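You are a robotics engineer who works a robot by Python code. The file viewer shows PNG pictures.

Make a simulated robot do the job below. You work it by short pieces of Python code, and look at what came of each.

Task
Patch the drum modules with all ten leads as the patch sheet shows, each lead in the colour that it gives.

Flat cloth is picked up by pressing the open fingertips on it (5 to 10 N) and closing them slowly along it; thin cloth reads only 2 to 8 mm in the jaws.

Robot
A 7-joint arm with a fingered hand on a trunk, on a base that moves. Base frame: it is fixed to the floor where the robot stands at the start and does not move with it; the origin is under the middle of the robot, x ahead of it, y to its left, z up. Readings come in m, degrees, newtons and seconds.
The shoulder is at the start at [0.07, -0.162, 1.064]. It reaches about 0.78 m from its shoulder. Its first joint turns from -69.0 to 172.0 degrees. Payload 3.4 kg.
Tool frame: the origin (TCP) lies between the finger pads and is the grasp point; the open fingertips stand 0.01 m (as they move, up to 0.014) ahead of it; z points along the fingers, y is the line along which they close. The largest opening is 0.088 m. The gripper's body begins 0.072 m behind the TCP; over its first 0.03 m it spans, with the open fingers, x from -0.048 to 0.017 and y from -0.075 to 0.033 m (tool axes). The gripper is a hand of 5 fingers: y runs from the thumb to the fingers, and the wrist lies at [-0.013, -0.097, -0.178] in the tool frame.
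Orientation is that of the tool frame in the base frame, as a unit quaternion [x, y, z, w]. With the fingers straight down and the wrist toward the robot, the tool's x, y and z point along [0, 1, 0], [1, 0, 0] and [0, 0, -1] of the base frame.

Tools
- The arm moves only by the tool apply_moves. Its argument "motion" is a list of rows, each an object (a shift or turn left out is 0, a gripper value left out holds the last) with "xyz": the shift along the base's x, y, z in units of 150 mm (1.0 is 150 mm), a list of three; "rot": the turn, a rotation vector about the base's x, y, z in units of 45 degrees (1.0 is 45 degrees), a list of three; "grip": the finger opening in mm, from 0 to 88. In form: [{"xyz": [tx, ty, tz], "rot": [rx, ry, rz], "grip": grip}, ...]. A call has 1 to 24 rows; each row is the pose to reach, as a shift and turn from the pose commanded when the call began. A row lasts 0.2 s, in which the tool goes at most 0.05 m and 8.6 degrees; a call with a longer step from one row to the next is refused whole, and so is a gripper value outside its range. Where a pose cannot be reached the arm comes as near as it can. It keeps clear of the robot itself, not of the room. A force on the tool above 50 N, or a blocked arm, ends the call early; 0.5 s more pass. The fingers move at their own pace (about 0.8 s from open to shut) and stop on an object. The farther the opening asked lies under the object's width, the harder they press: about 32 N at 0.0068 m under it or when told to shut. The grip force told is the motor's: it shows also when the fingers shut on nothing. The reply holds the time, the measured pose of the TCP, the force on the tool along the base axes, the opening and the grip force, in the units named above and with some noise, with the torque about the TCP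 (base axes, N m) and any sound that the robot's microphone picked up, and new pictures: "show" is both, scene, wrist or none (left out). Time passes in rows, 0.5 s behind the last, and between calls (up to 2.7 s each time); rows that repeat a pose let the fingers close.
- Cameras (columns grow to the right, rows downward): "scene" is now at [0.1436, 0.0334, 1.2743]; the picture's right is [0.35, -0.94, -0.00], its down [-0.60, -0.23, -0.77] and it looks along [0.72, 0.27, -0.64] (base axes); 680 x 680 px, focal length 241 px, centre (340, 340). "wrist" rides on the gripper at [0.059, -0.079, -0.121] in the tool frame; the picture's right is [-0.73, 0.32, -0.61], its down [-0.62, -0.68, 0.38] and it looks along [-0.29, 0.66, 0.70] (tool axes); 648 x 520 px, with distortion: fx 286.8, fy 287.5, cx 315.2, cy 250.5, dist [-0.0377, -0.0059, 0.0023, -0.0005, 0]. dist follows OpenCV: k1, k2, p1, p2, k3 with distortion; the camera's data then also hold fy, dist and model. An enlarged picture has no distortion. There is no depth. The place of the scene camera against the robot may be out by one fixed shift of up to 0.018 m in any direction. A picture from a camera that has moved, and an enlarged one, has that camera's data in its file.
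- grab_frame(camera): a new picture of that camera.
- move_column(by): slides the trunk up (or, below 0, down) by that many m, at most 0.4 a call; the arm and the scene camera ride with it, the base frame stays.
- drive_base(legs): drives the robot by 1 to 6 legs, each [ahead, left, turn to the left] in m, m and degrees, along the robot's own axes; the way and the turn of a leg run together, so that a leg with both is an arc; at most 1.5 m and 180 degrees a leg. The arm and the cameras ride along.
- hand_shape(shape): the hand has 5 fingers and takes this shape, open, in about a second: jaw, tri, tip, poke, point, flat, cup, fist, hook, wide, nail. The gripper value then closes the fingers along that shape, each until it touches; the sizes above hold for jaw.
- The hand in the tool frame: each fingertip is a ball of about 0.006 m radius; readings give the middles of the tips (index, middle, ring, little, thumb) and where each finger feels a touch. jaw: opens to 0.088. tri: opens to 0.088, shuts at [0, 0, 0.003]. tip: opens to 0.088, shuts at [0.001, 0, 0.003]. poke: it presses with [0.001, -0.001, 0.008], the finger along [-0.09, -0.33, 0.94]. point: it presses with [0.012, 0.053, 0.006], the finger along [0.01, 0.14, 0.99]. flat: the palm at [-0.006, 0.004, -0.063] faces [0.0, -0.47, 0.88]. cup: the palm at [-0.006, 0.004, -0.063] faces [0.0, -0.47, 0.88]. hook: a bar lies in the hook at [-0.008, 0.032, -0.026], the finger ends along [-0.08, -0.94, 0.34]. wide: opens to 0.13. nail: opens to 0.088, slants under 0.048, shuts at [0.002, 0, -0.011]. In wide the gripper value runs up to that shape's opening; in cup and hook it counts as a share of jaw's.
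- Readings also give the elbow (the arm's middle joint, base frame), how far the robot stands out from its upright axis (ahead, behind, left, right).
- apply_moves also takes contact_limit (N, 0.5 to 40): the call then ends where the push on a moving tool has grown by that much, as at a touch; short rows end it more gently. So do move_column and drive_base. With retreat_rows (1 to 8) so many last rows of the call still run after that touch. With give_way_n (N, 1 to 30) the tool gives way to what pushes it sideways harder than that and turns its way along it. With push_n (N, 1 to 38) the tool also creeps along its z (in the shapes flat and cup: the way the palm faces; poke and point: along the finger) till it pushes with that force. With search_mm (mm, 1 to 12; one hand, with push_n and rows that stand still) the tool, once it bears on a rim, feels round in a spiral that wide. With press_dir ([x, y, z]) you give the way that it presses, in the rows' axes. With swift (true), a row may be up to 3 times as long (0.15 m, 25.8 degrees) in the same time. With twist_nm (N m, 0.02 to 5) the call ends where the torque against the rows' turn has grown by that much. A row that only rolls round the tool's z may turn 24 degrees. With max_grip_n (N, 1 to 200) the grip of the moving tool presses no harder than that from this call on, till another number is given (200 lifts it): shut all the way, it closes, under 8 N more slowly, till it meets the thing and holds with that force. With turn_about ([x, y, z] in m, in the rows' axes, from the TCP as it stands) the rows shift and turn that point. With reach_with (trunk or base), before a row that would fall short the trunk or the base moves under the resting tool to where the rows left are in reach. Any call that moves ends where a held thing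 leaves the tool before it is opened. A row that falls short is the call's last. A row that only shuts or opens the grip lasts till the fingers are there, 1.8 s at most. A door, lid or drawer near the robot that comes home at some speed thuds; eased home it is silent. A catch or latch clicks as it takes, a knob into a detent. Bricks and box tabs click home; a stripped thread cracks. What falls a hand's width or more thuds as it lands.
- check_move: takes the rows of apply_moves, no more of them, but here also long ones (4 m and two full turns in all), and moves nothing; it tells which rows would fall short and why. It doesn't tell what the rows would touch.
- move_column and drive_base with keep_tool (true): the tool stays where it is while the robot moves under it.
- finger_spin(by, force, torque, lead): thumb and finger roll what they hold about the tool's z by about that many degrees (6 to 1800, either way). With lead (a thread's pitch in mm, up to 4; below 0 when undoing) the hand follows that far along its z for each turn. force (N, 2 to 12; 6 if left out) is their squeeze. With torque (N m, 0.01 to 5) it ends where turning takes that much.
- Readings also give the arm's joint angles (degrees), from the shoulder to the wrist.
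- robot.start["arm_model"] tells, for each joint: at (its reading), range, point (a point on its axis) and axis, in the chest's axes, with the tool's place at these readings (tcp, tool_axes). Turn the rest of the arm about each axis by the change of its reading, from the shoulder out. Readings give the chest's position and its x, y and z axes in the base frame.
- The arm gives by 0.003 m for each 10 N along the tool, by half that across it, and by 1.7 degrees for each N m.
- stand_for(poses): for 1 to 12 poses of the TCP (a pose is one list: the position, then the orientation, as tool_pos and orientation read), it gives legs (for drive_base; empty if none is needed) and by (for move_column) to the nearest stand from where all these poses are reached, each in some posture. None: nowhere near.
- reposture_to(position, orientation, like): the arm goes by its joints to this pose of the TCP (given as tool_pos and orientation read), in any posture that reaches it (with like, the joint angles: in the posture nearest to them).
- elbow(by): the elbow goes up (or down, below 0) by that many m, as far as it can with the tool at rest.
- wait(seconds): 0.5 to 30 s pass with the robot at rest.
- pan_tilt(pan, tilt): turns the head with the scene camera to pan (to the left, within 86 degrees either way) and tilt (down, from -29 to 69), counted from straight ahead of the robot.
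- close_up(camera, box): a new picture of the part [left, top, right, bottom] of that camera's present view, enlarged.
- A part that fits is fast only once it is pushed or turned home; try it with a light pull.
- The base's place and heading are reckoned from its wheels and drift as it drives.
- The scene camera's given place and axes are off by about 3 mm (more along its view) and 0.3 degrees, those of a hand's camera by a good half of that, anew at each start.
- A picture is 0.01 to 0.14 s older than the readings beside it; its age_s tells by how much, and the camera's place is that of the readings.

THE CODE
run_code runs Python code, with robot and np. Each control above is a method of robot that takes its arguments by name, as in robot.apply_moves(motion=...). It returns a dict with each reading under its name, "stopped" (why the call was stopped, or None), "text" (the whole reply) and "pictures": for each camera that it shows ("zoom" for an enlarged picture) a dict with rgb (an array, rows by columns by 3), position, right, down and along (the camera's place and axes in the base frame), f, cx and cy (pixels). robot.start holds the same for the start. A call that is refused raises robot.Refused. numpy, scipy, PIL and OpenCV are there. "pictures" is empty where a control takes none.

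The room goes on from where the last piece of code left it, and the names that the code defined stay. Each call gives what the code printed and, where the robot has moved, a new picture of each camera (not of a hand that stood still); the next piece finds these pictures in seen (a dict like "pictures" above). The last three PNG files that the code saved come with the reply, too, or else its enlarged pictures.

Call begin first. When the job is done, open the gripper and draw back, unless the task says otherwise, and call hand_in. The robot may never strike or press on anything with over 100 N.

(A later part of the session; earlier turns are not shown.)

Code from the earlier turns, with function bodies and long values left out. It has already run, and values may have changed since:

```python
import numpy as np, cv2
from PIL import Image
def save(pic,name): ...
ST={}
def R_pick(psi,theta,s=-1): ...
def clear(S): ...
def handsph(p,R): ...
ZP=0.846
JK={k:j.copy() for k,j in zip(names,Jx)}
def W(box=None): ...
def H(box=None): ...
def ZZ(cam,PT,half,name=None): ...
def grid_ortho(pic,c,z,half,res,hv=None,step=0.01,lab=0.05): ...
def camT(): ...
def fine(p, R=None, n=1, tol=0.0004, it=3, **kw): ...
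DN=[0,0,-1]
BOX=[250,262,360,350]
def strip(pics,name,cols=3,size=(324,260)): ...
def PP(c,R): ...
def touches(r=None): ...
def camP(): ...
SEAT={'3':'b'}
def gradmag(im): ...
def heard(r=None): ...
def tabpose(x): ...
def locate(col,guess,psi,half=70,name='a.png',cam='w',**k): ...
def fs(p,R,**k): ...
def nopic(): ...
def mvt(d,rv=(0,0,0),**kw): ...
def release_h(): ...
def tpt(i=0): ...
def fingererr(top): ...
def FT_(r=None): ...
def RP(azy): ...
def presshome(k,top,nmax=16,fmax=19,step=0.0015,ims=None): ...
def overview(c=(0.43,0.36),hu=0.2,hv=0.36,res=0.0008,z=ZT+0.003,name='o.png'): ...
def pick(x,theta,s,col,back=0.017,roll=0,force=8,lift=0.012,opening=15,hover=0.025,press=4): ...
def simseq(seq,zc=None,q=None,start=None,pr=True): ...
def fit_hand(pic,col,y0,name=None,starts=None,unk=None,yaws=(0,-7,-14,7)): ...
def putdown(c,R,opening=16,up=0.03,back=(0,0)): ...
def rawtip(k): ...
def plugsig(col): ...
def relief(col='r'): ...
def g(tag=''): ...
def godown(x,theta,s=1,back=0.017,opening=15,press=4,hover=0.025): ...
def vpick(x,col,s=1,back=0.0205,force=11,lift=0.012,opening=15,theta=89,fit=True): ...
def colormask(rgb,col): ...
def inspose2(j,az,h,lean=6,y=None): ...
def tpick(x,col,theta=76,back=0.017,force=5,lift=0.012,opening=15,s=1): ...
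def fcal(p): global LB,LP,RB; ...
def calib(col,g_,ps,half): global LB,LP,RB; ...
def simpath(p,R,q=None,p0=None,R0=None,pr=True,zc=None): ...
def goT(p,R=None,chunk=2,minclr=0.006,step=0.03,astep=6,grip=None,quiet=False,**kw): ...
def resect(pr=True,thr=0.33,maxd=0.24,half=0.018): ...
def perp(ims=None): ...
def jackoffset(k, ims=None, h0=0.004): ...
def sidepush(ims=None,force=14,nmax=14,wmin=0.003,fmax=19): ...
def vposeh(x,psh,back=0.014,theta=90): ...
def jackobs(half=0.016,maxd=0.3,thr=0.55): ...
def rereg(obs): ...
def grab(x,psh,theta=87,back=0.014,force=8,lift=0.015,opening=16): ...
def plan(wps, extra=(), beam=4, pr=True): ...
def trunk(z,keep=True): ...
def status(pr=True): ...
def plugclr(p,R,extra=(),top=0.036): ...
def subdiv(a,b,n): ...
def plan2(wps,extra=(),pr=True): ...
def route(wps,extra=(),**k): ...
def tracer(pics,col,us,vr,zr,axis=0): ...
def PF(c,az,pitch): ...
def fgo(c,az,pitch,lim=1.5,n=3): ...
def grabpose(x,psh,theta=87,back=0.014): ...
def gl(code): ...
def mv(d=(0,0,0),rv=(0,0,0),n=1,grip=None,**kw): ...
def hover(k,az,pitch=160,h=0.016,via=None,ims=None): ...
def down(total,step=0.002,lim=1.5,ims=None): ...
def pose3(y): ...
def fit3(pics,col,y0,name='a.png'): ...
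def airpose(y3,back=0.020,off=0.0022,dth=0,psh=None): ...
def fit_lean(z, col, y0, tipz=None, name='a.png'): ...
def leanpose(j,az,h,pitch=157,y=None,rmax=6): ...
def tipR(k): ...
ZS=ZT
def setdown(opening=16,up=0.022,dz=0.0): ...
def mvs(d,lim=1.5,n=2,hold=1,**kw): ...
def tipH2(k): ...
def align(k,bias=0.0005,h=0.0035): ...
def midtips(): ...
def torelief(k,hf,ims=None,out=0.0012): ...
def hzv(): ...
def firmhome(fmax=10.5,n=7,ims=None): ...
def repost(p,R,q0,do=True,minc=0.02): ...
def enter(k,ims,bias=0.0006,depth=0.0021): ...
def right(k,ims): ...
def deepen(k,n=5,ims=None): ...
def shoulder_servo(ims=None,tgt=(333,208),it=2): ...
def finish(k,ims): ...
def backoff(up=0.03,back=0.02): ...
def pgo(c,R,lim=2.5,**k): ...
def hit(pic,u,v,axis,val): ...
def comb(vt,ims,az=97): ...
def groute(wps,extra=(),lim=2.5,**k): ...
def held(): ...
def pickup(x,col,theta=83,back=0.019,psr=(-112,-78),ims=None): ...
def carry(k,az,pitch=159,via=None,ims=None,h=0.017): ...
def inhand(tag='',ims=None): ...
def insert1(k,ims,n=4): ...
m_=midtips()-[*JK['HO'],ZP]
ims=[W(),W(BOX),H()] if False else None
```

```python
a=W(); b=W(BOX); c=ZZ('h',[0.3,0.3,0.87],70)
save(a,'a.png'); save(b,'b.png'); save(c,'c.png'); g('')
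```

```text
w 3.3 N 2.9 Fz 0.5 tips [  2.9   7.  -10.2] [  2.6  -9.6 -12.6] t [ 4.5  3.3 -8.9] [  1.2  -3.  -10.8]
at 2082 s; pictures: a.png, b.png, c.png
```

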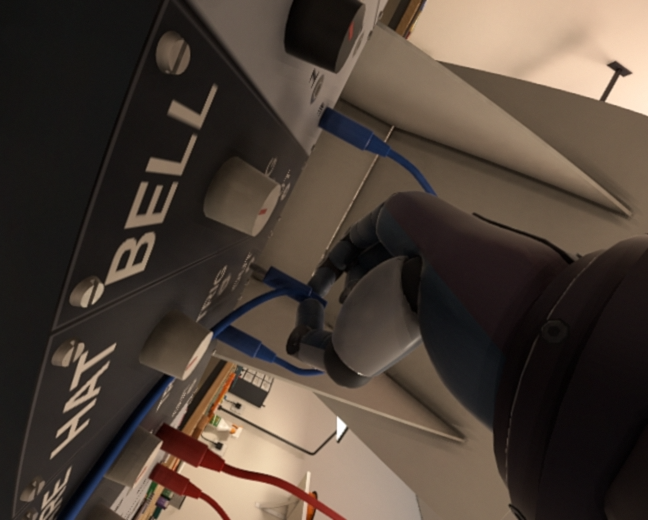

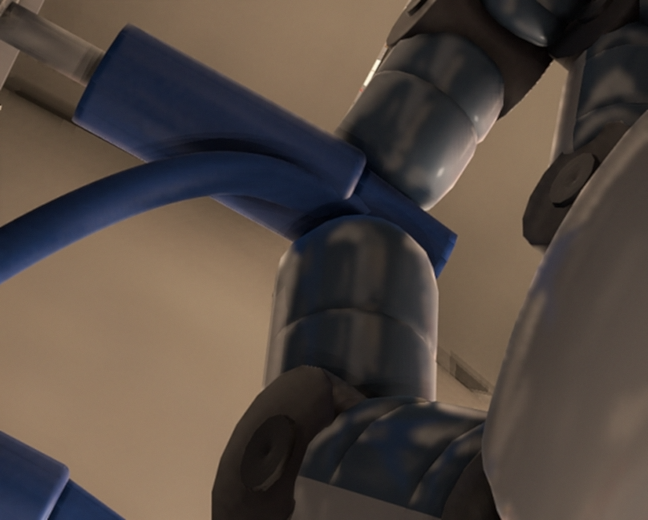

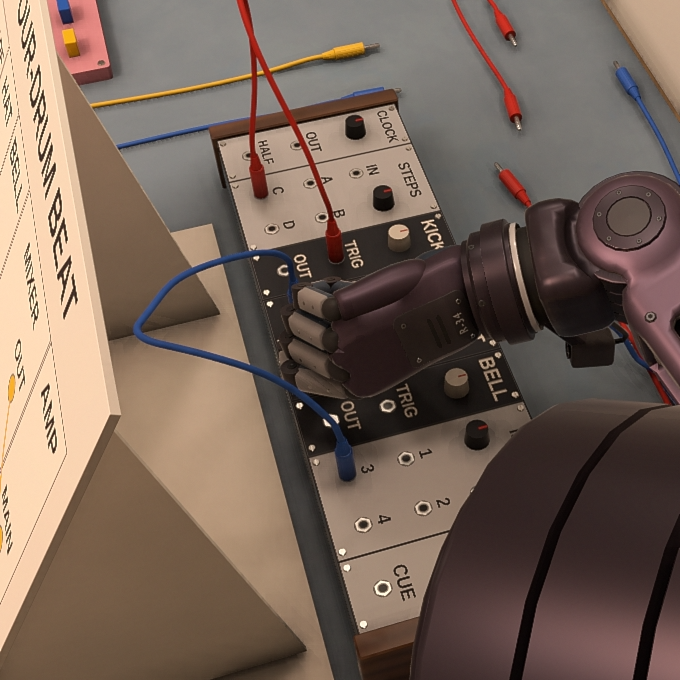

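```python
ims=[]
r=mv(grip=0,n=4,max_grip_n=6.5); g('firm')
snap=False
for i in range(9):
    r=mv([0,0,-0.0015],n=2); print(i,FT_().round(1),r['grip_width'],r['grasp_force'],heard())
    if heard(): snap=True; break
    if r['force'][2]>12 or r['grip_width']<0.0005 or r['grip_width']>0.0075 or np.hypot(*FT_()[:2])>6: break
ims.append(W(BOX)); ims.append(W([215,235,345,339])); strip(ims,'a.png',cols=2,size=(648,520)); print(snap)
```

```text
firm w 3.7 N 4.4 Fz 1.2 tips [  2.9   7.  -10.2] [  2.6  -9.6 -12.6] t [ 4.1  4.5 -9.4] [  1.8  -4.4 -10.4]
0 [-0.7  0.4  2.9] 0.0034 6.6 []
1 [-0.6 -0.8  2. ] 0.0031 6.5 []
2 [-1.   0.1  3.3] 0.0031 6.1 []
3 [-1.5 -0.2  4.5] 0.0031 6.4 []
4 [-0.5 -1.   7.2] 0.0031 6.2 []
5 [-0.4 -1.   7.7] 0.0031 6.5 []
6 [-1.2 -0.9  7. ] 0.0034 6.2 []
7 [-0.6 -0.4  6.8] 0.0034 7.0 ['heard: snap']
True
at 2088 s; pictures: scene, wrist, a.png
```

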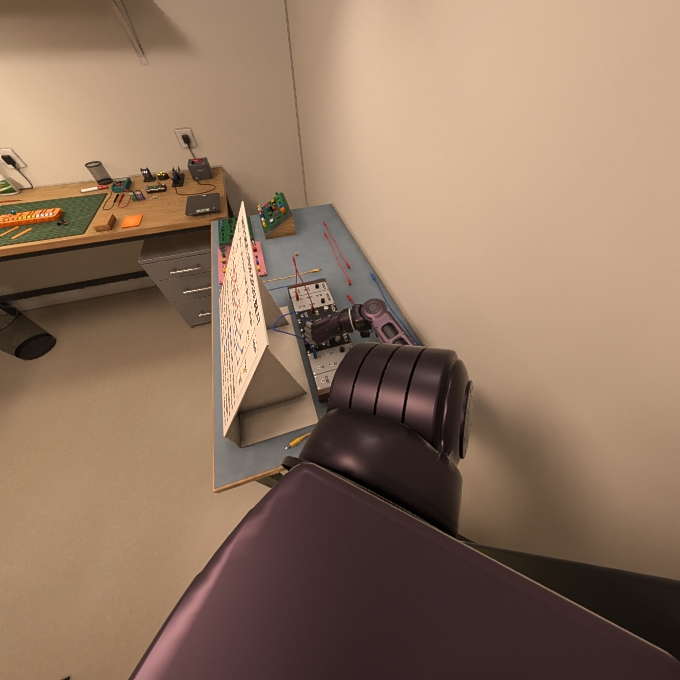

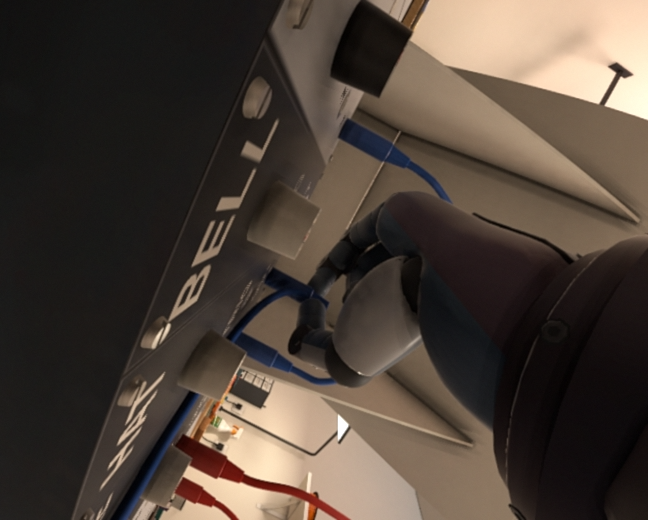

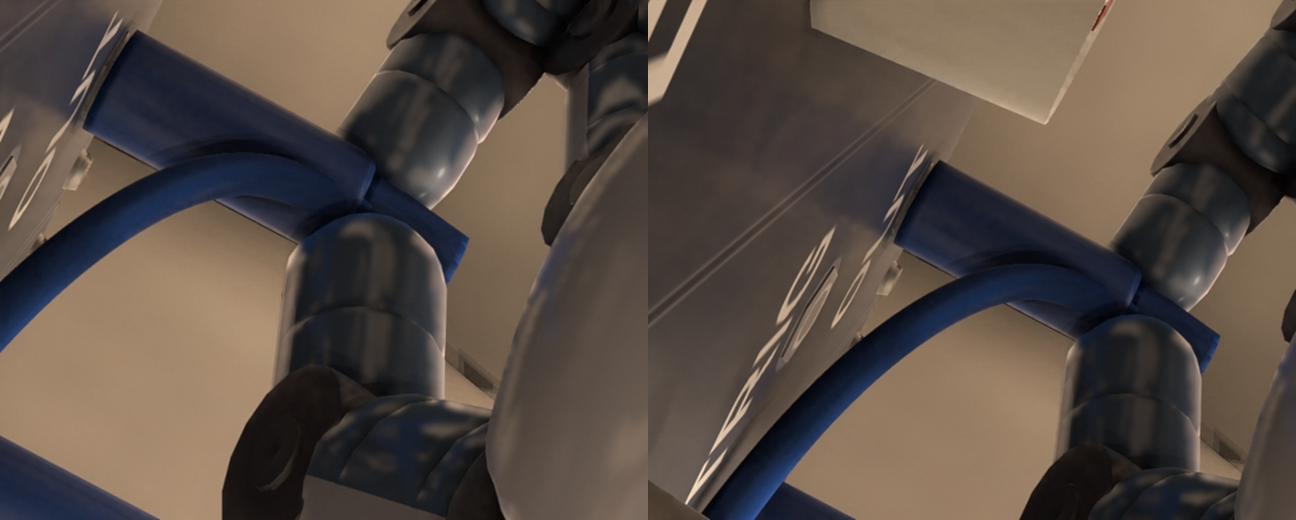

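```python
ims=[]
firmhome(n=4,ims=ims); SEAT['HO']='b'
r=mv(grip=14,n=3,max_grip_n=5); ims.append(W(BOX)); ims.append(W())
strip(ims,'a.png',cols=3,size=(432,347))
```

```text
[-0.4 -0.4  7.2] 0.0034 [] | [-1.9 -1.2  7.3] 0.0034 [] | [-0.6 -2.3  9.6] 0.0036 [] | [-1.6 -1.7 11.2] 0.0037 [] | 
unloaded [-1.7, -2.3, -0.6]
at 2094 s; pictures: scene, wrist, a.png
```

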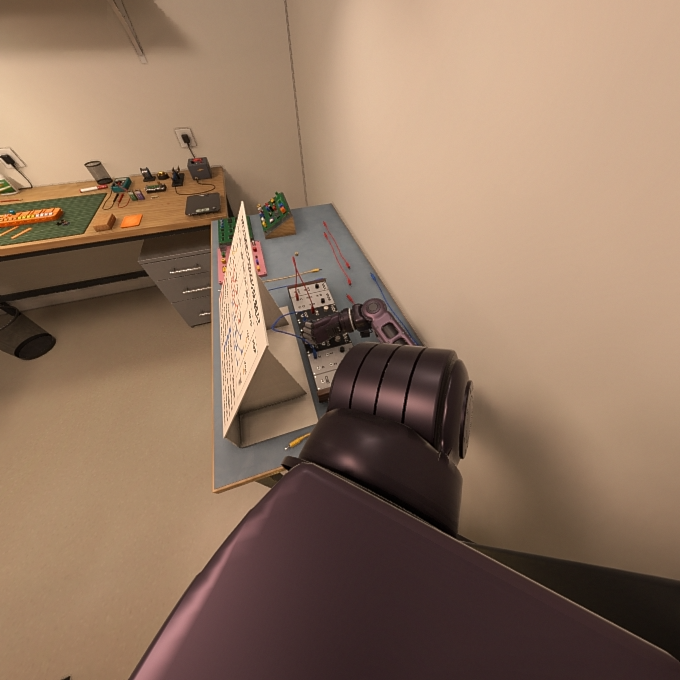

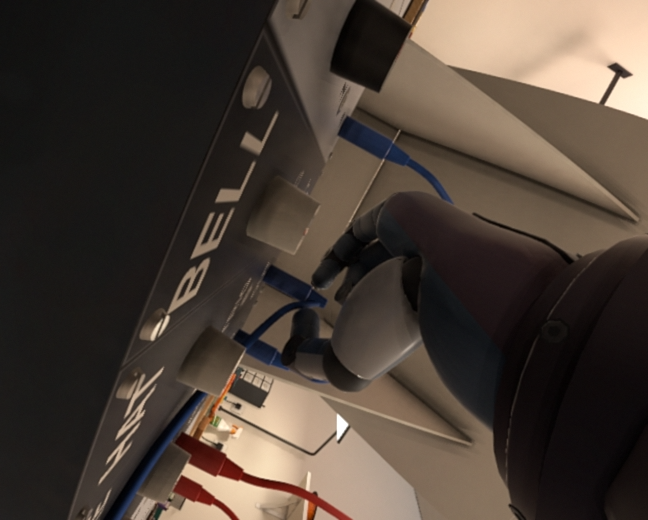

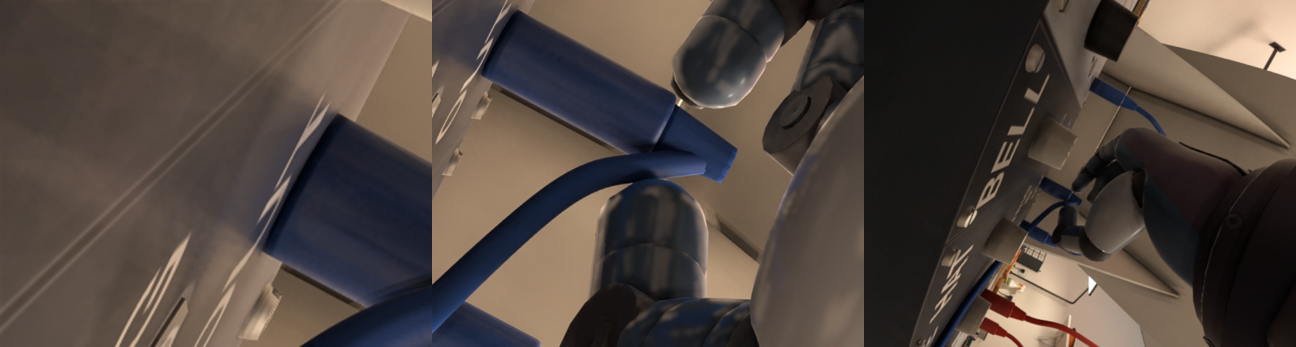

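```python
ims=[]
r=mv(grip=20,n=2,max_grip_n=5); ims.append(W())
r=mv([0,0,0.014],n=3,contact_limit=2.5); print(r['stopped'],FT_()); ims.append(W())
r=mv(-hzv()*0.02+[0.004,0,0.025],n=3,contact_limit=2.5); print(r['stopped'],FT_()); ims.append(W())
strip(ims,'a.png',cols=3,size=(432,347)); save(ZZ('h',[0.42,0.3,0.83],80),'c.png'); status()
```

```text
None [ 0.7961 -0.0786 -0.1   ]
None [-0.6278  0.7654  0.1   ]
TCP [0.292 0.297 0.913] zc 1.21 J [ -29.   26.   51.  102.  107.  -70. -152.] arm {'wall': 0.048} hand {}
at 2097 s; pictures: scene, wrist, a.png, c.png
```

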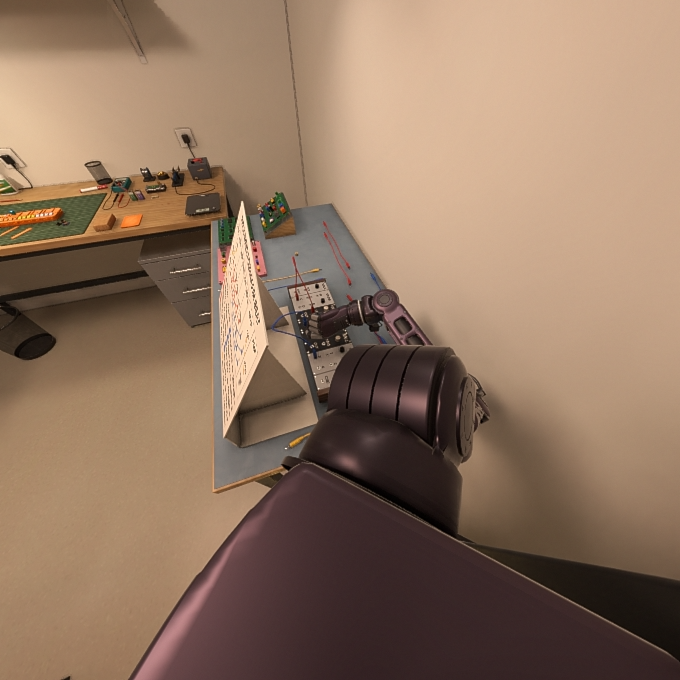

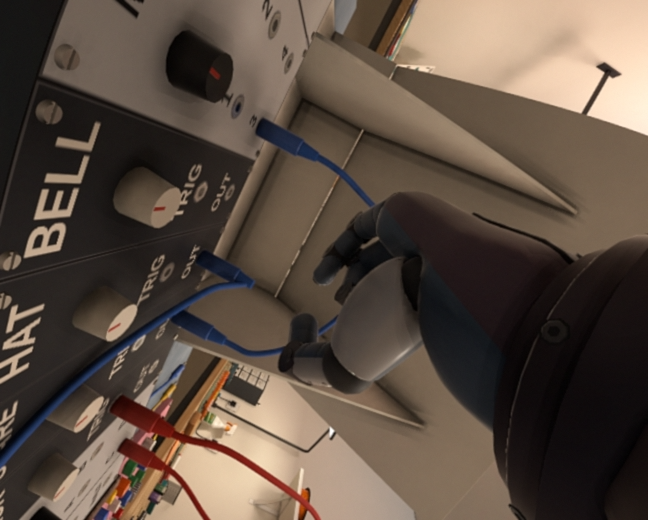

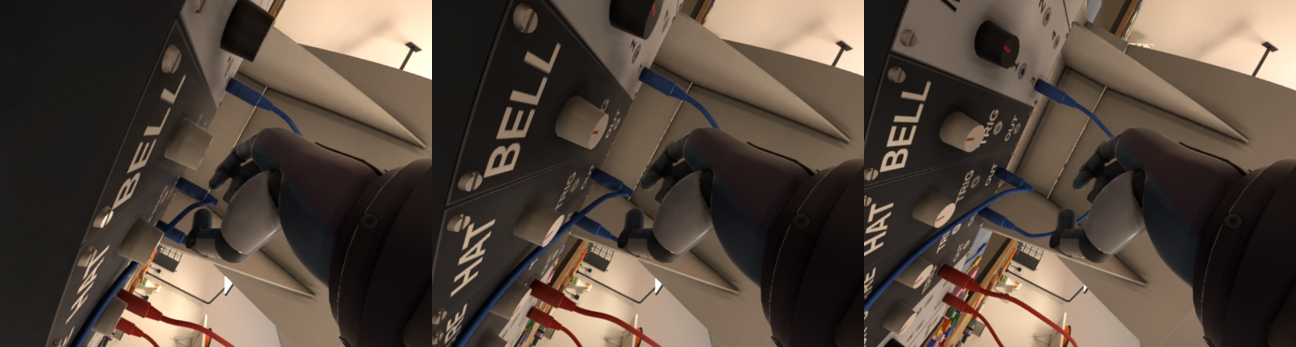

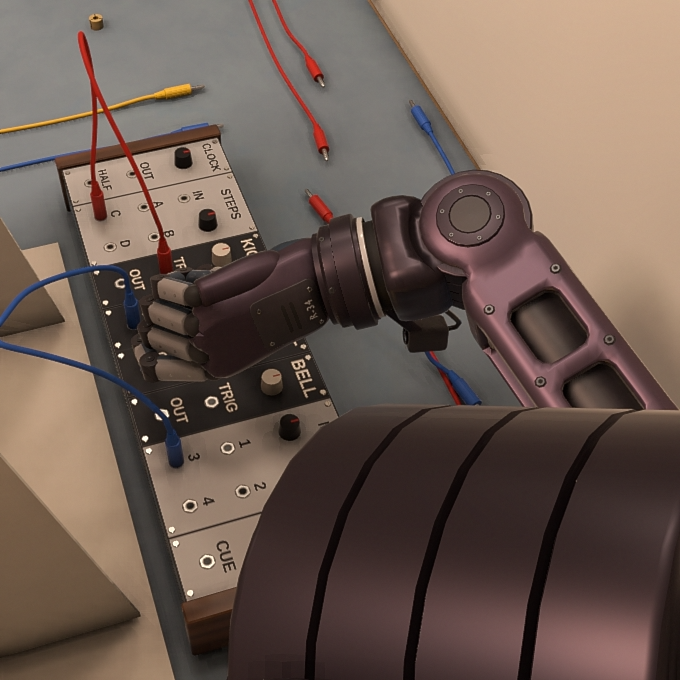

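```python
mv(grip=16,max_grip_n=5)
route([PP([0.36,0.27,0.945],R_pick(-70,140,1)),PP([0.48,0.26,0.90],R_pick(-130,98,1))],step=0.025,astep=6)
status()
a=W(); save(a,'a.png'); save(ZZ('h',[0.45,0.3,0.82],80),'c.png')
Image.fromarray(grid_ortho(a,[0.5,0.27],ZS+0.004,0.12,0.0004)).save('b.png')
```

```text
plan2 [('z', 1.28), '.', '.'] margin 0.034 t 3.4
TCP [0.483 0.264 0.89 ] zc 1.28 J [-28.  20.  70.  99.  62. -79. -62.] arm {'wall': 0.034} hand {}
TCP [0.483 0.264 0.89 ] zc 1.28 J [-28.  20.  70.  99.  62. -79. -62.] arm {'wall': 0.034} hand {}
at 2121 s; pictures: scene, wrist, a.png, c.png, b.png
```

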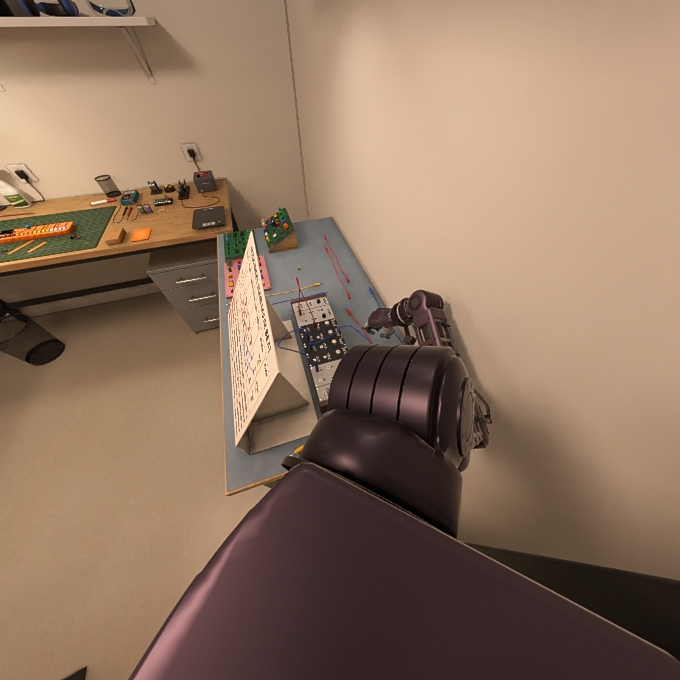

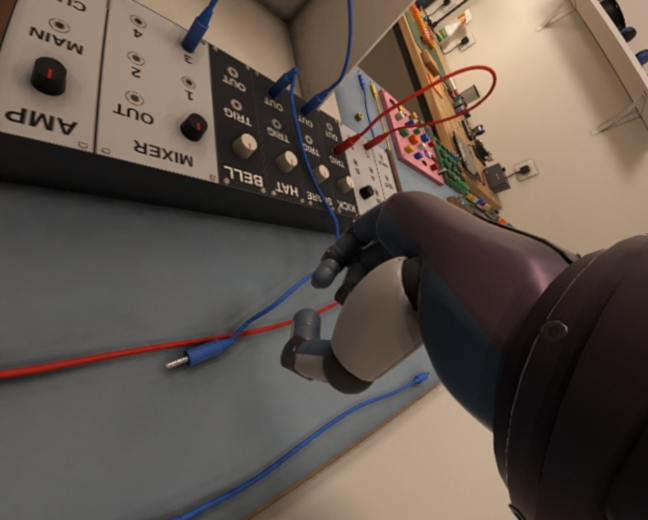

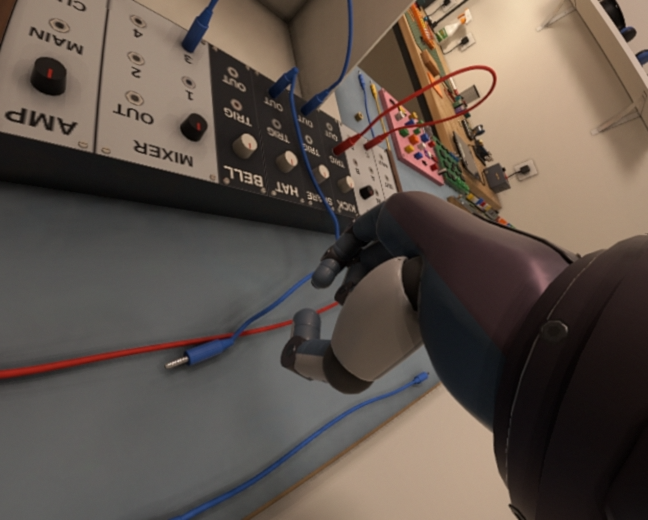

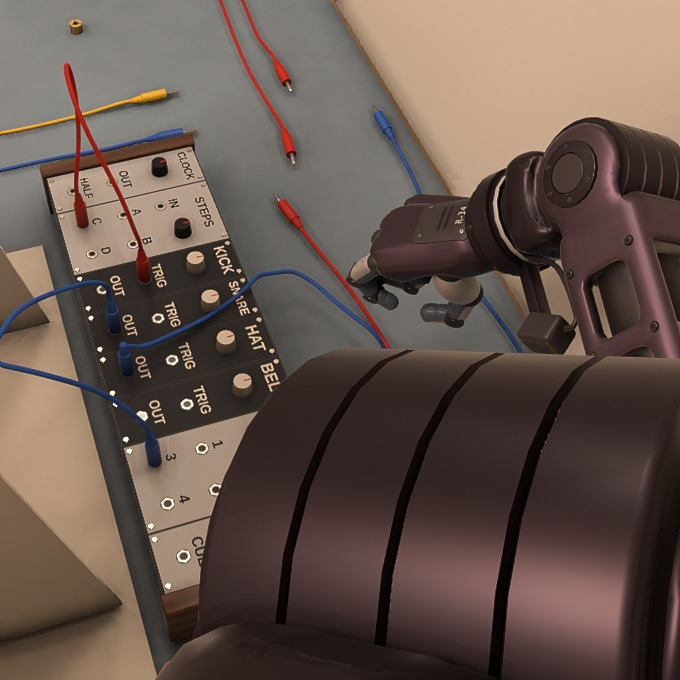

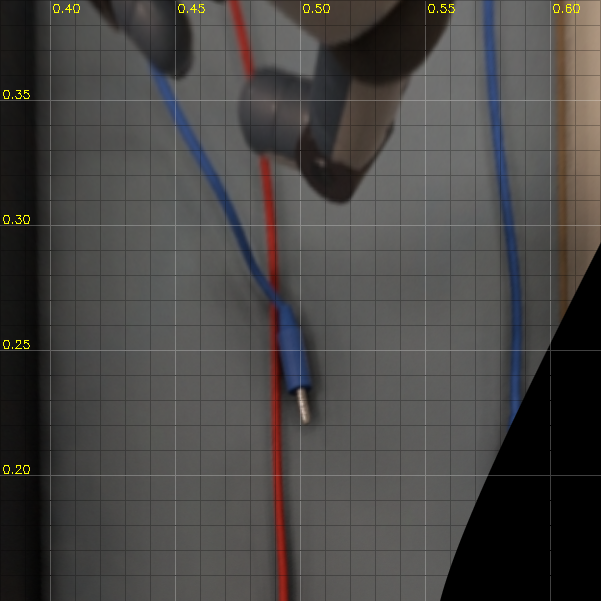

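```python
x,q=locate('b',(0.500,0.235),-80,half=50)
for du in (0,0.017):
  for psh in (-95,-105,-115,-125):
    for tht in (90,98):
        xx=x+[du,0,0]; pp,Rp=grabpose(xx,psh,tht)
        s=plan([(pp+[0,0,0.025],Rp)],[(pp-[0,0,0.004],Rp)],pr=False)
        if s is not None:
            simseq(s+[(pp-[0,0,0.004],Rp)],pr=None); print(du,psh,tht,[(a_[0],a_[1]) if isinstance(a_[0],str) else '.' for a_ in s],round(ST['marg'],3),clear(handsph(pp,Rp))['wall'])
        else: print(du,psh,tht,None)
```

```text
plug [  0.5002   0.2342 -79.296 ] fit 0.89 211
0 -95 90 None
0 -95 98 None
0 -105 90 None
0 -105 98 None
0 -115 90 None
0 -115 98 None
0 -125 90 None
0 -125 98 None
0.017 -95 90 None
0.017 -95 98 None
0.017 -105 90 None
0.017 -105 98 None
0.017 -115 90 None
0.017 -115 98 None
0.017 -125 90 None
0.017 -125 98 None
at 2121 s; pictures: a.png
```

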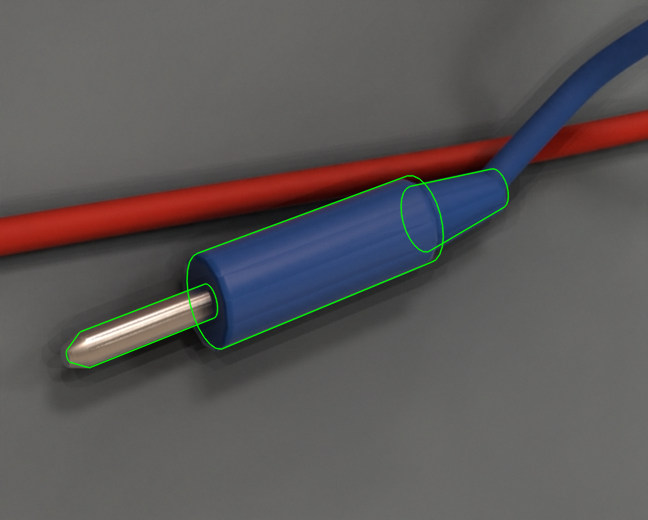

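```python
for du in (0.012,):
  for psh in (100,110,120,135,-150):
    for tht in (88,):
        xx=x+[du,0,0]; pp,Rp=grabpose(xx,psh,tht)
        s=plan2([PP([0.47,0.25,0.93],R_pick(170,92,1)),(pp+[0,0,0.035],Rp)] if psh>0 else [(pp+[0,0,0.035],Rp)],[(pp-[0,0,0.004],Rp)],pr=False)
        if s is not None:
            simseq(s+[(pp-[0,0,0.004],Rp)],pr=None); print(du,psh,tht,[(a_[0],a_[1]) if isinstance(a_[0],str) else '.' for a_ in s],round(ST['marg'],3),clear(handsph(pp,Rp)))
        else: print(du,psh,tht,None)
```

```text
0.012 100 88 ['.', '.'] 0.04 {'wall': 0.059, 'table': -0.001, 'case': 0.055, 'sheet': 0.161, 'lamp': 0.673}
0.012 110 88 ['.', '.'] 0.04 {'wall': 0.06, 'table': -0.001, 'case': 0.059, 'sheet': 0.169, 'lamp': 0.673}
0.012 120 88 ['.', '.'] 0.04 {'wall': 0.055, 'table': -0.001, 'case': 0.061, 'sheet': 0.177, 'lamp': 0.673}
0.012 135 88 ['.', '.'] 0.04 {'wall': 0.05, 'table': -0.001, 'case': 0.061, 'sheet': 0.179, 'lamp': 0.673}
0.012 -150 88 None
at 2121 s; pictures: none, as the robot has not moved
```

```python
pp,Rp=grabpose(x,105,88)
route([PP([0.47,0.25,0.93],R_pick(170,92,1)),(pp+[0,0,0.03],Rp)],[(pp-[0,0,0.004],Rp)])
a=W(); save(a,'b.png'); x2,q=locate('b',x[:2],x[2],half=50); g('')
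```

```text
plan2 ['.', '.'] margin 0.04 t 5.4
TCP [0.497 0.247 0.824] zc 1.28 J [ -1.   1.  66. 102. -28. -81.  57.] arm {} hand {}
plug [  0.4993   0.2426 -71.0515] fit 0.54 79
 w 16.0 N 0.3 Fz 0.2 tips [ 1.8 14.  -9.9] [  1.2 -15.2 -12.4] t None None
at 2136 s; pictures: scene, wrist, b.png, a.png
```

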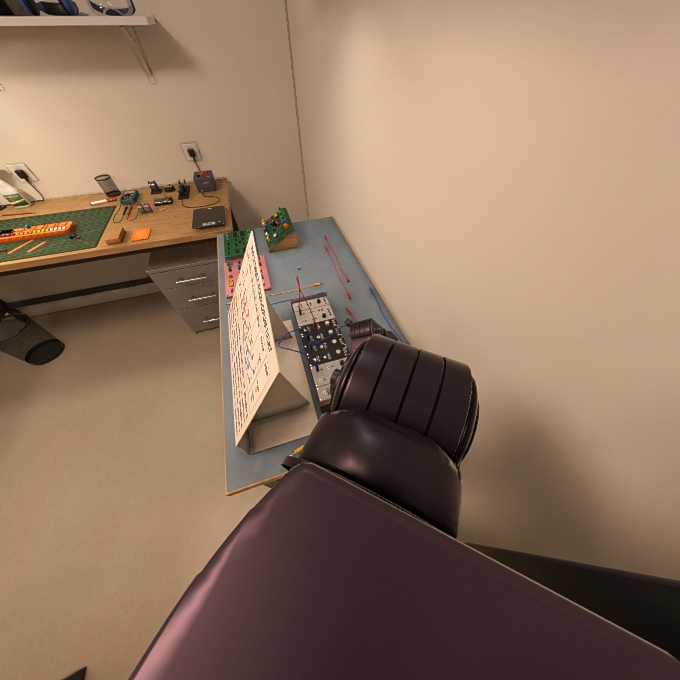

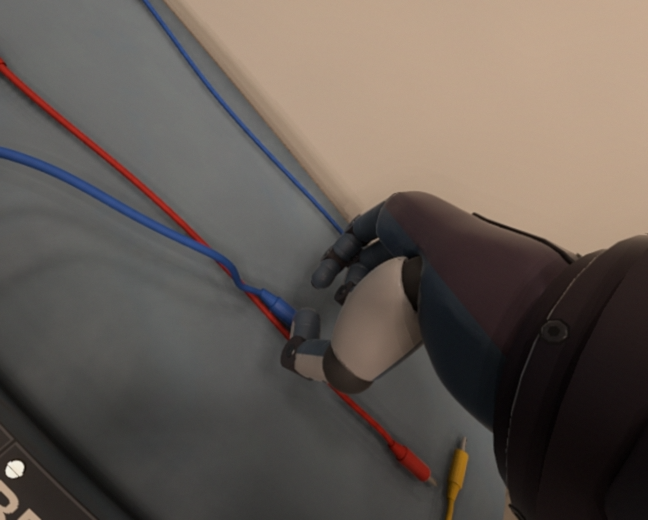

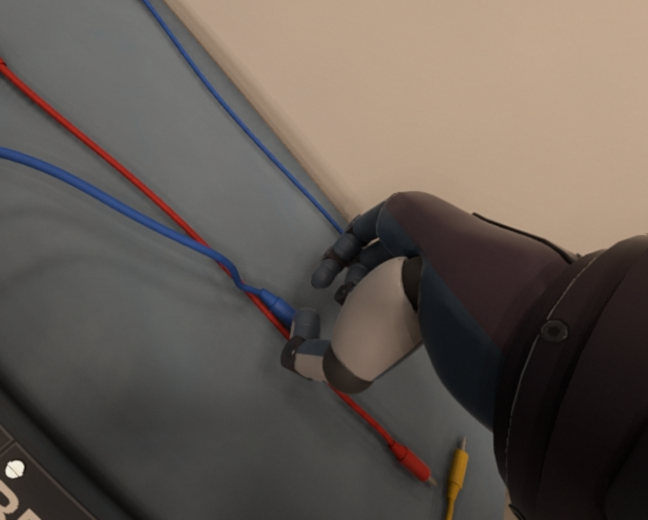

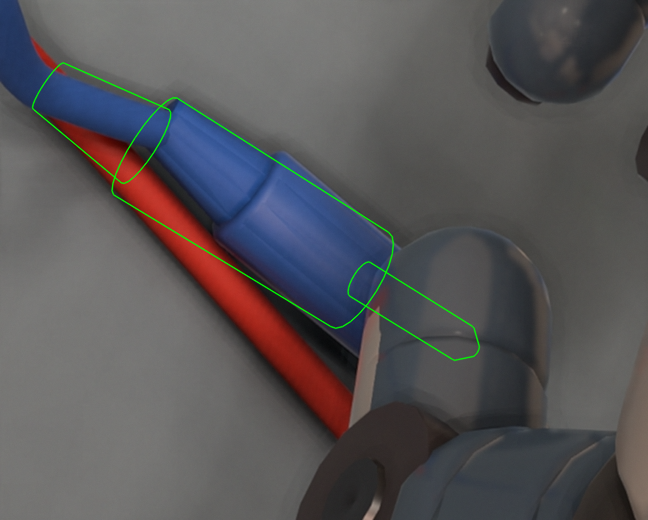

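```python
ims=[]
fine(pp+[0,0,0.011],Rp,contact_limit=3,it=2)
d=pp+[0,0,0.0035]-camT()[0]; r=mv(d,n=4,contact_limit=1.5); print(r['stopped'],camP(),touches()); ims.append(W(BOX))
r=mv([0.018,0.002,0],n=6,contact_limit=1.5); print(r['stopped'],camP(),touches()); ims.append(W(BOX)); ims.append(W([230,200,410,344]))
strip(ims,'a.png',cols=3,size=(432,347))
```

```text
None [0.4971 0.2463 0.8084] none
None [0.5154 0.2488 0.8102] none
at 2141 s; pictures: scene, wrist, a.png
```

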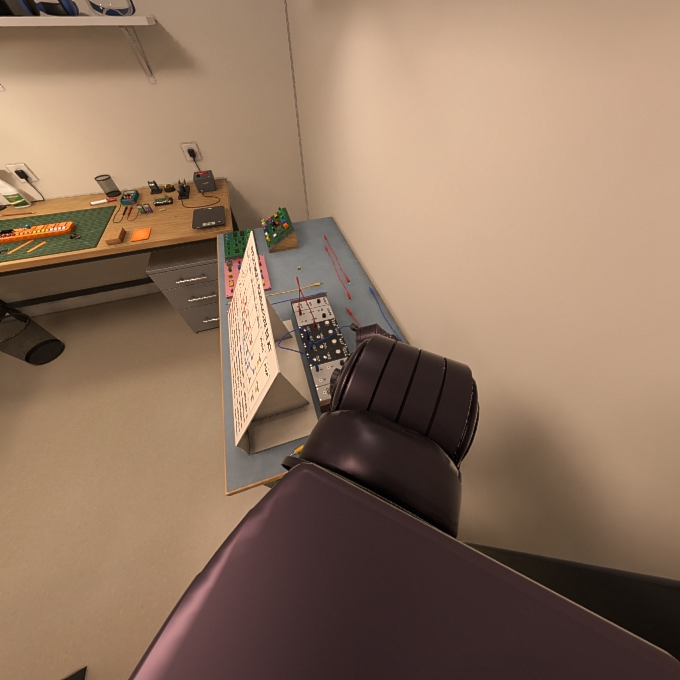

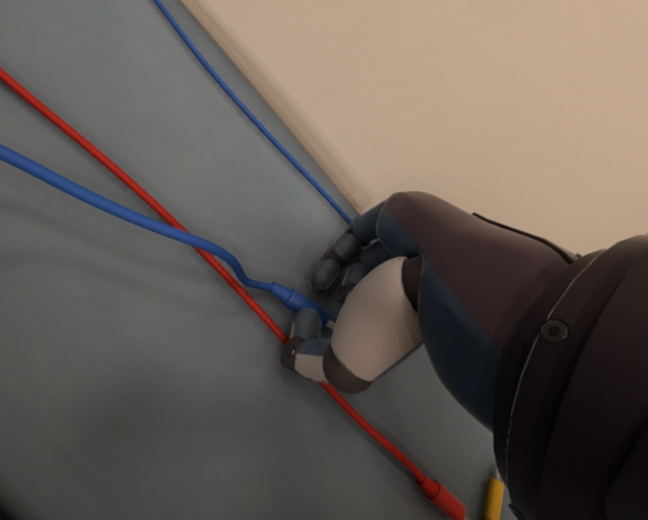

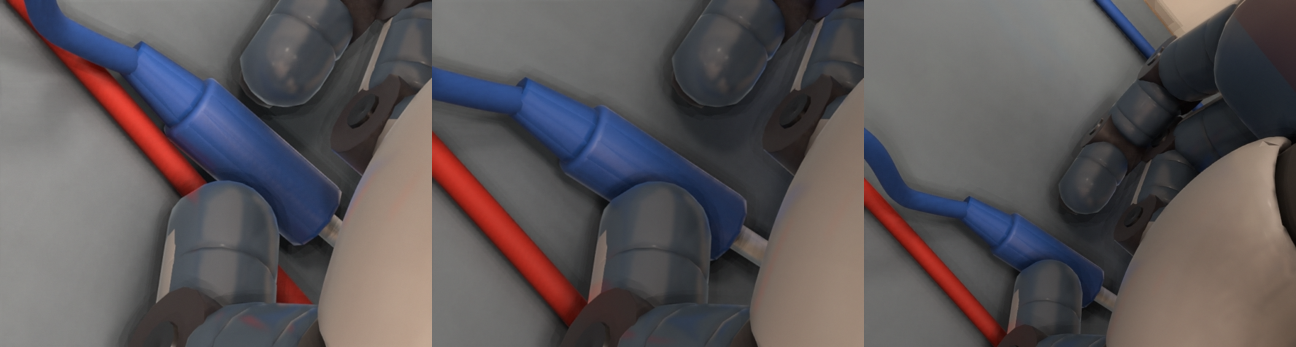

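```python
ims=[]
r=mv([-0.003,0,-0.007],n=6,contact_limit=2); r=mv(n=4,push_n=4,press_dir=DN); print(camP())
r=mv(grip=0,n=6,max_grip_n=5,push_n=4,press_dir=DN); r=mv(grip=0,n=5,max_grip_n=7,push_n=3,press_dir=DN); ims.append(W(BOX))
r=mv([0,0,0.015],n=2); g('lift'); ims.append(W(BOX)); ims.append(W([230,200,410,344]))
ST['col']='b'; ST['y']=np.array([180-88,0,0.014,0.0027,-0.001])
strip(ims,'a.png',cols=3,size=(432,347))
```

```text
[0.5147 0.2497 0.8056]
lift w 3.7 N 7.3 Fz 0.0 tips [  2.8   7.9 -10.1] [  1.6 -11.  -10.3] t [ 2.2  3.1 -8.7] [  0.9  -5.5 -10. ]
at 2148 s; pictures: scene, wrist, a.png
```

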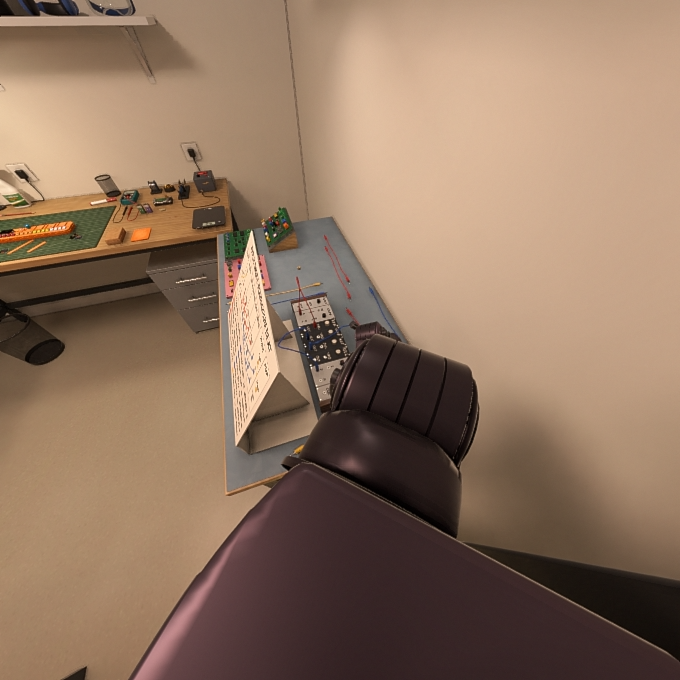

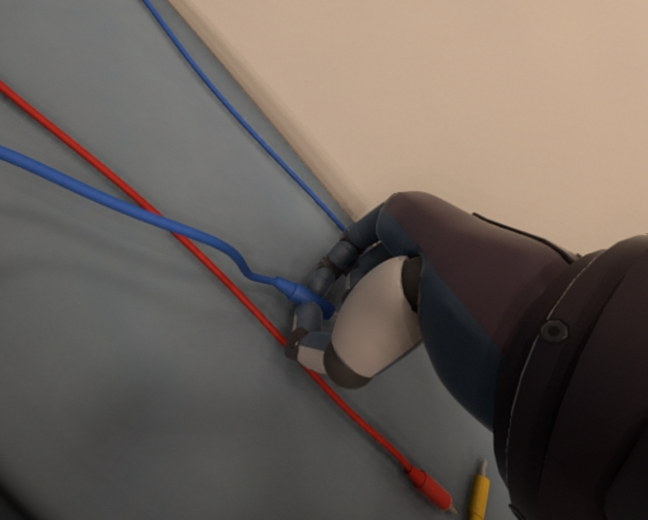

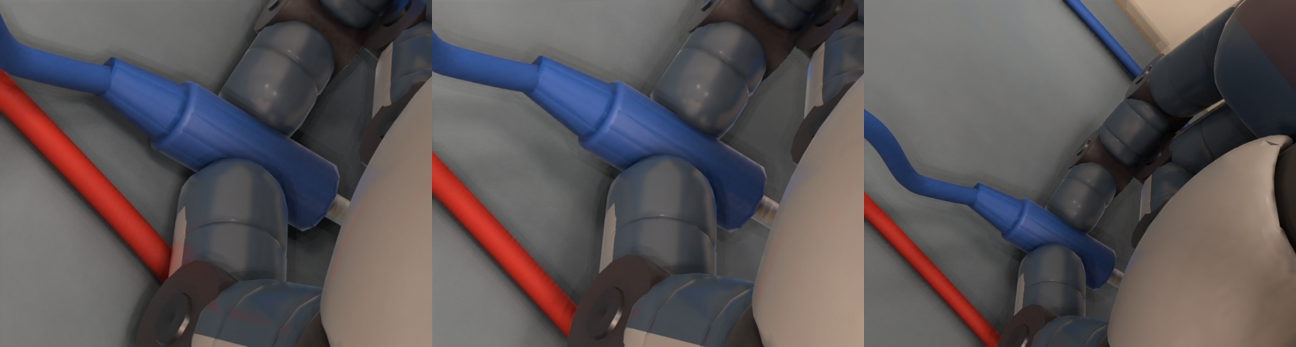

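```python
wp=PP([0.449,0.225,0.822],R_pick(90,88,1)); wl=PP([0.449,0.225,0.803],R_pick(90,88,1)); print(clear(handsph(*wl)))
route([wp],[wl],step=0.02); held(); save(W(),'b.png')
Fw,ps_=setdown(up=0.03); print(Fw,ps_); save(W(),'c.png')
```

```text
{'wall': 0.119, 'table': -0.004, 'case': 0.012, 'sheet': 0.096, 'lamp': 0.676}
plan2 [('z', 1.42), '.'] margin 0.041 t 0.8
TCP [0.45  0.225 0.811] zc 1.42 J [  9.  -0.  70.  64. -50. -59.  91.] arm {'sheet': 0.033} hand {'table': 0.015, 'case': 0.017}
plan2 ['.'] margin 0.032 t 0.2
TCP [0.452 0.223 0.834] zc 1.42 J [  8.  -2.  69.  72. -47. -64.  86.] arm {'sheet': 0.035} hand {'case': 0.019}
[0.4509 0.2117] -90.01370179232084
at 2163 s; pictures: scene, wrist, b.png, c.png
```

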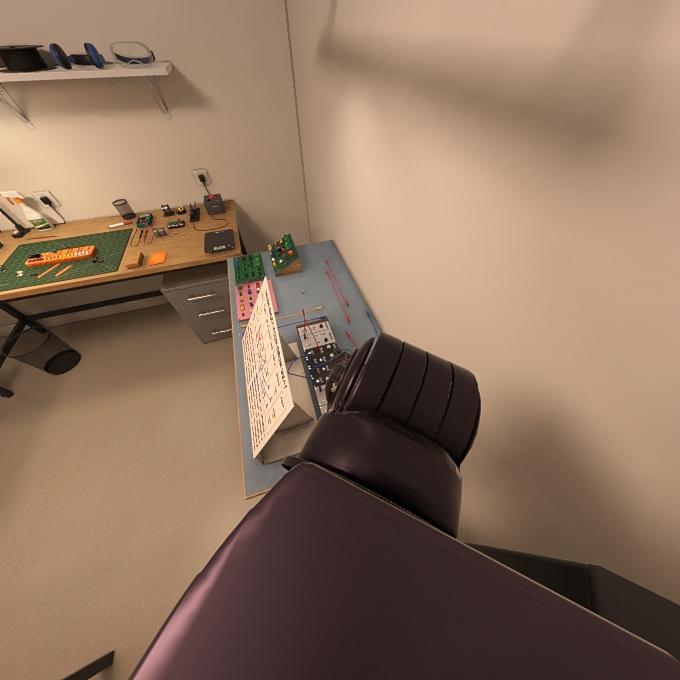

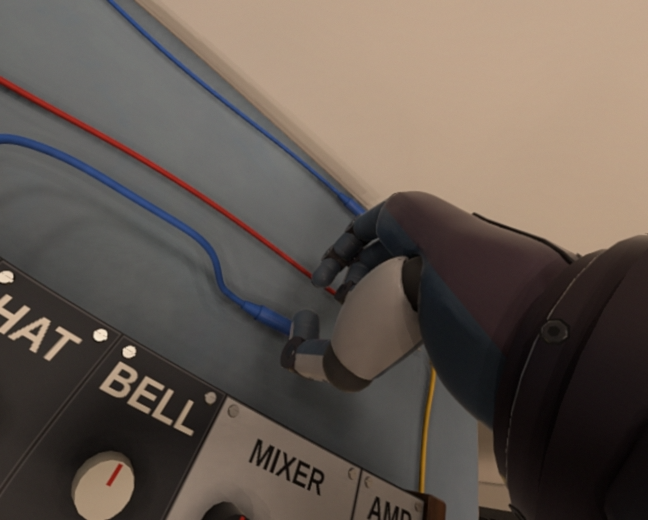

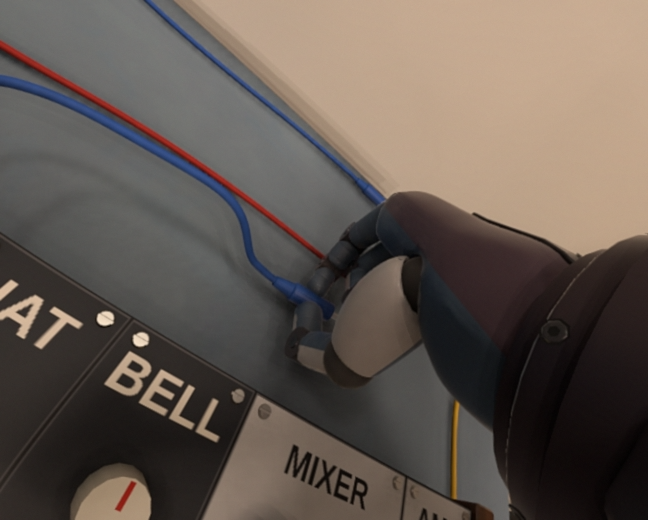

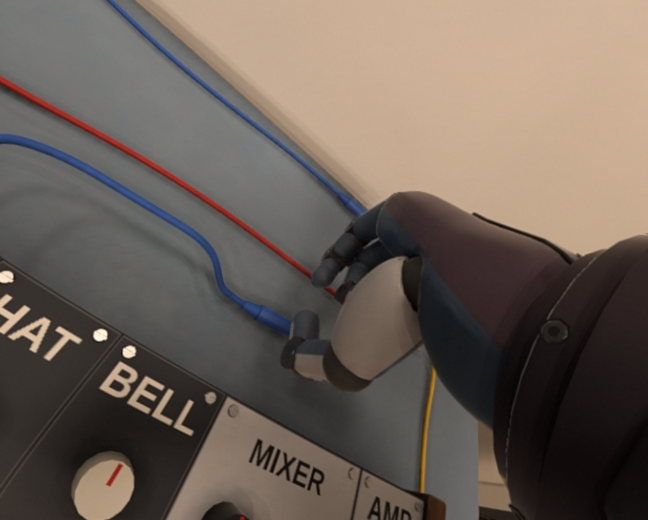

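```python
route([PP([0.455,0.225,0.90],R_pick(110,88,1)),PP([0.45,0.225,0.90],R_pick(180,88,1)),PP([0.44,0.235,0.89],R_pick(-95,86,1))])
x,q=locate('b',Fw,-88,half=50); save(W(),'b.png')
```

```text
plan2 ['.', '.', '.'] margin 0.038 t 4.7
TCP [0.437 0.236 0.878] zc 1.42 J [ -15.   31.   48.   52.   71.  -81. -107.] arm {'wall': 0.045} hand {}
plug [  0.4495   0.2139 -82.7831] fit 0.93 211
at 2189 s; pictures: scene, wrist, a.png, b.png
```

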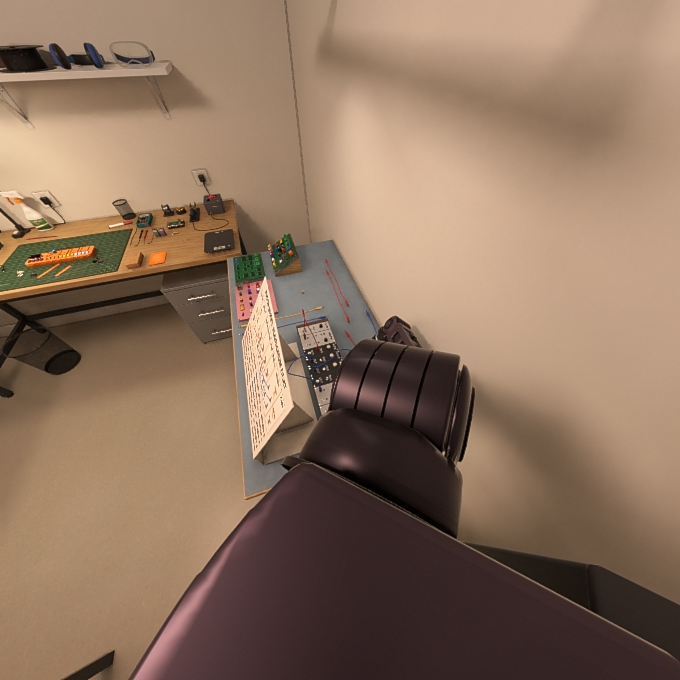

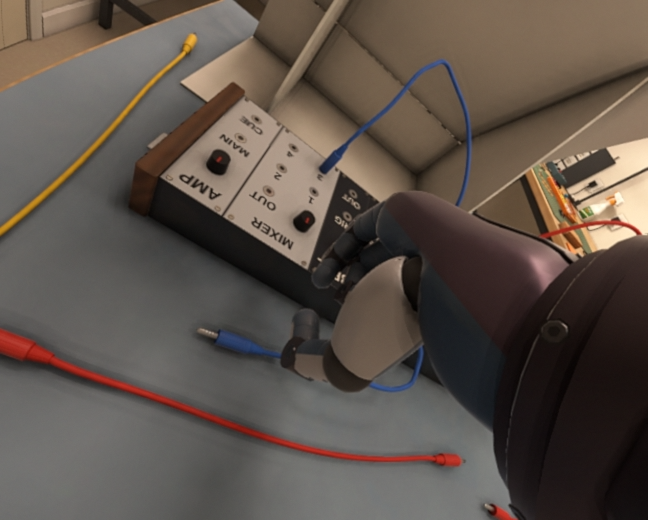

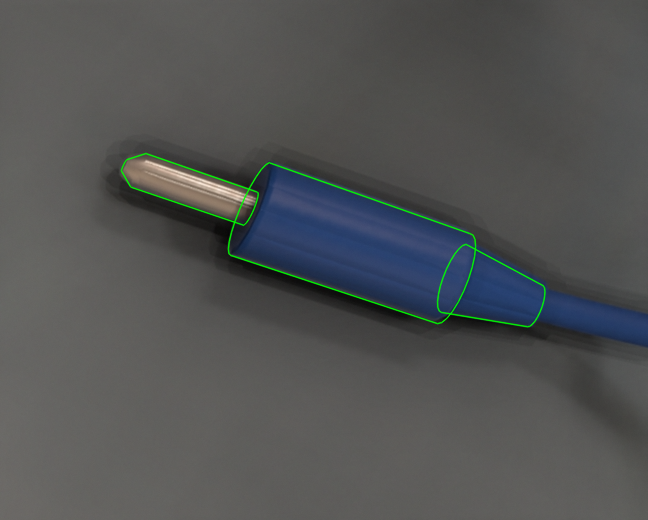

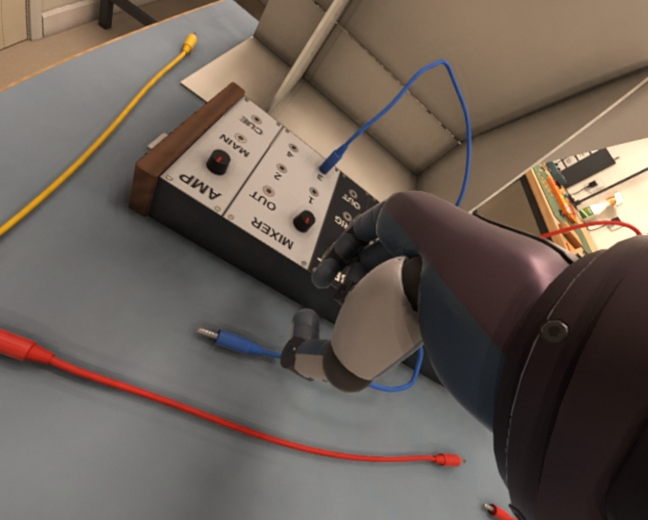

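```python
ims=[]
pickup(x,'b',ims=ims); strip(ST['ims']+ims,'a.png',cols=4); save(ZZ('h',[0.36,0.28,0.86],70),'c.png')
```

```text
pick clr 0.003 0.032
plan2 [('z', 1.35), '.'] margin 0.034 t 1.1
TCP [0.446 0.235 0.824] zc 1.35 J [ -18.   44.   26.   46.   91.  -80. -113.] arm {'wall': 0.041} hand {'case': 0.007}
TCP [0.447 0.232 0.819] zc 1.35 J [ -18.   44.   22.   45.   94.  -78. -113.] arm {'wall': 0.041} hand {'case': 0.005}
down: err mm [-0.8  0.2  1.2] F [0.5, 0.0, 2.9]
lift w 4.8 N 6.1 Fz -0.5 tips [  3.5   7.3 -10. ] [  1.6 -11.1 -12.1] t [  2.3   3.  -10.2] [  2.5  -6.4 -10.6]
in hand [-81.2  -4.   18.9  -2.6  -1.2] off [-0.4  0.1  2.7] 181
plan2 ['.', '.'] margin 0.029 t 4.2
TCP [0.42  0.247 0.874] zc 1.35 J [ -27.   24.   53.   82.   76.  -78. -114.] arm {} hand {}
a hand [-84.1  -4.1  19.1  -1.8  -1.9] q 256 grip 0.0048 5.5
at 2216 s; pictures: scene, wrist, pick.png, a.png, c.png
```

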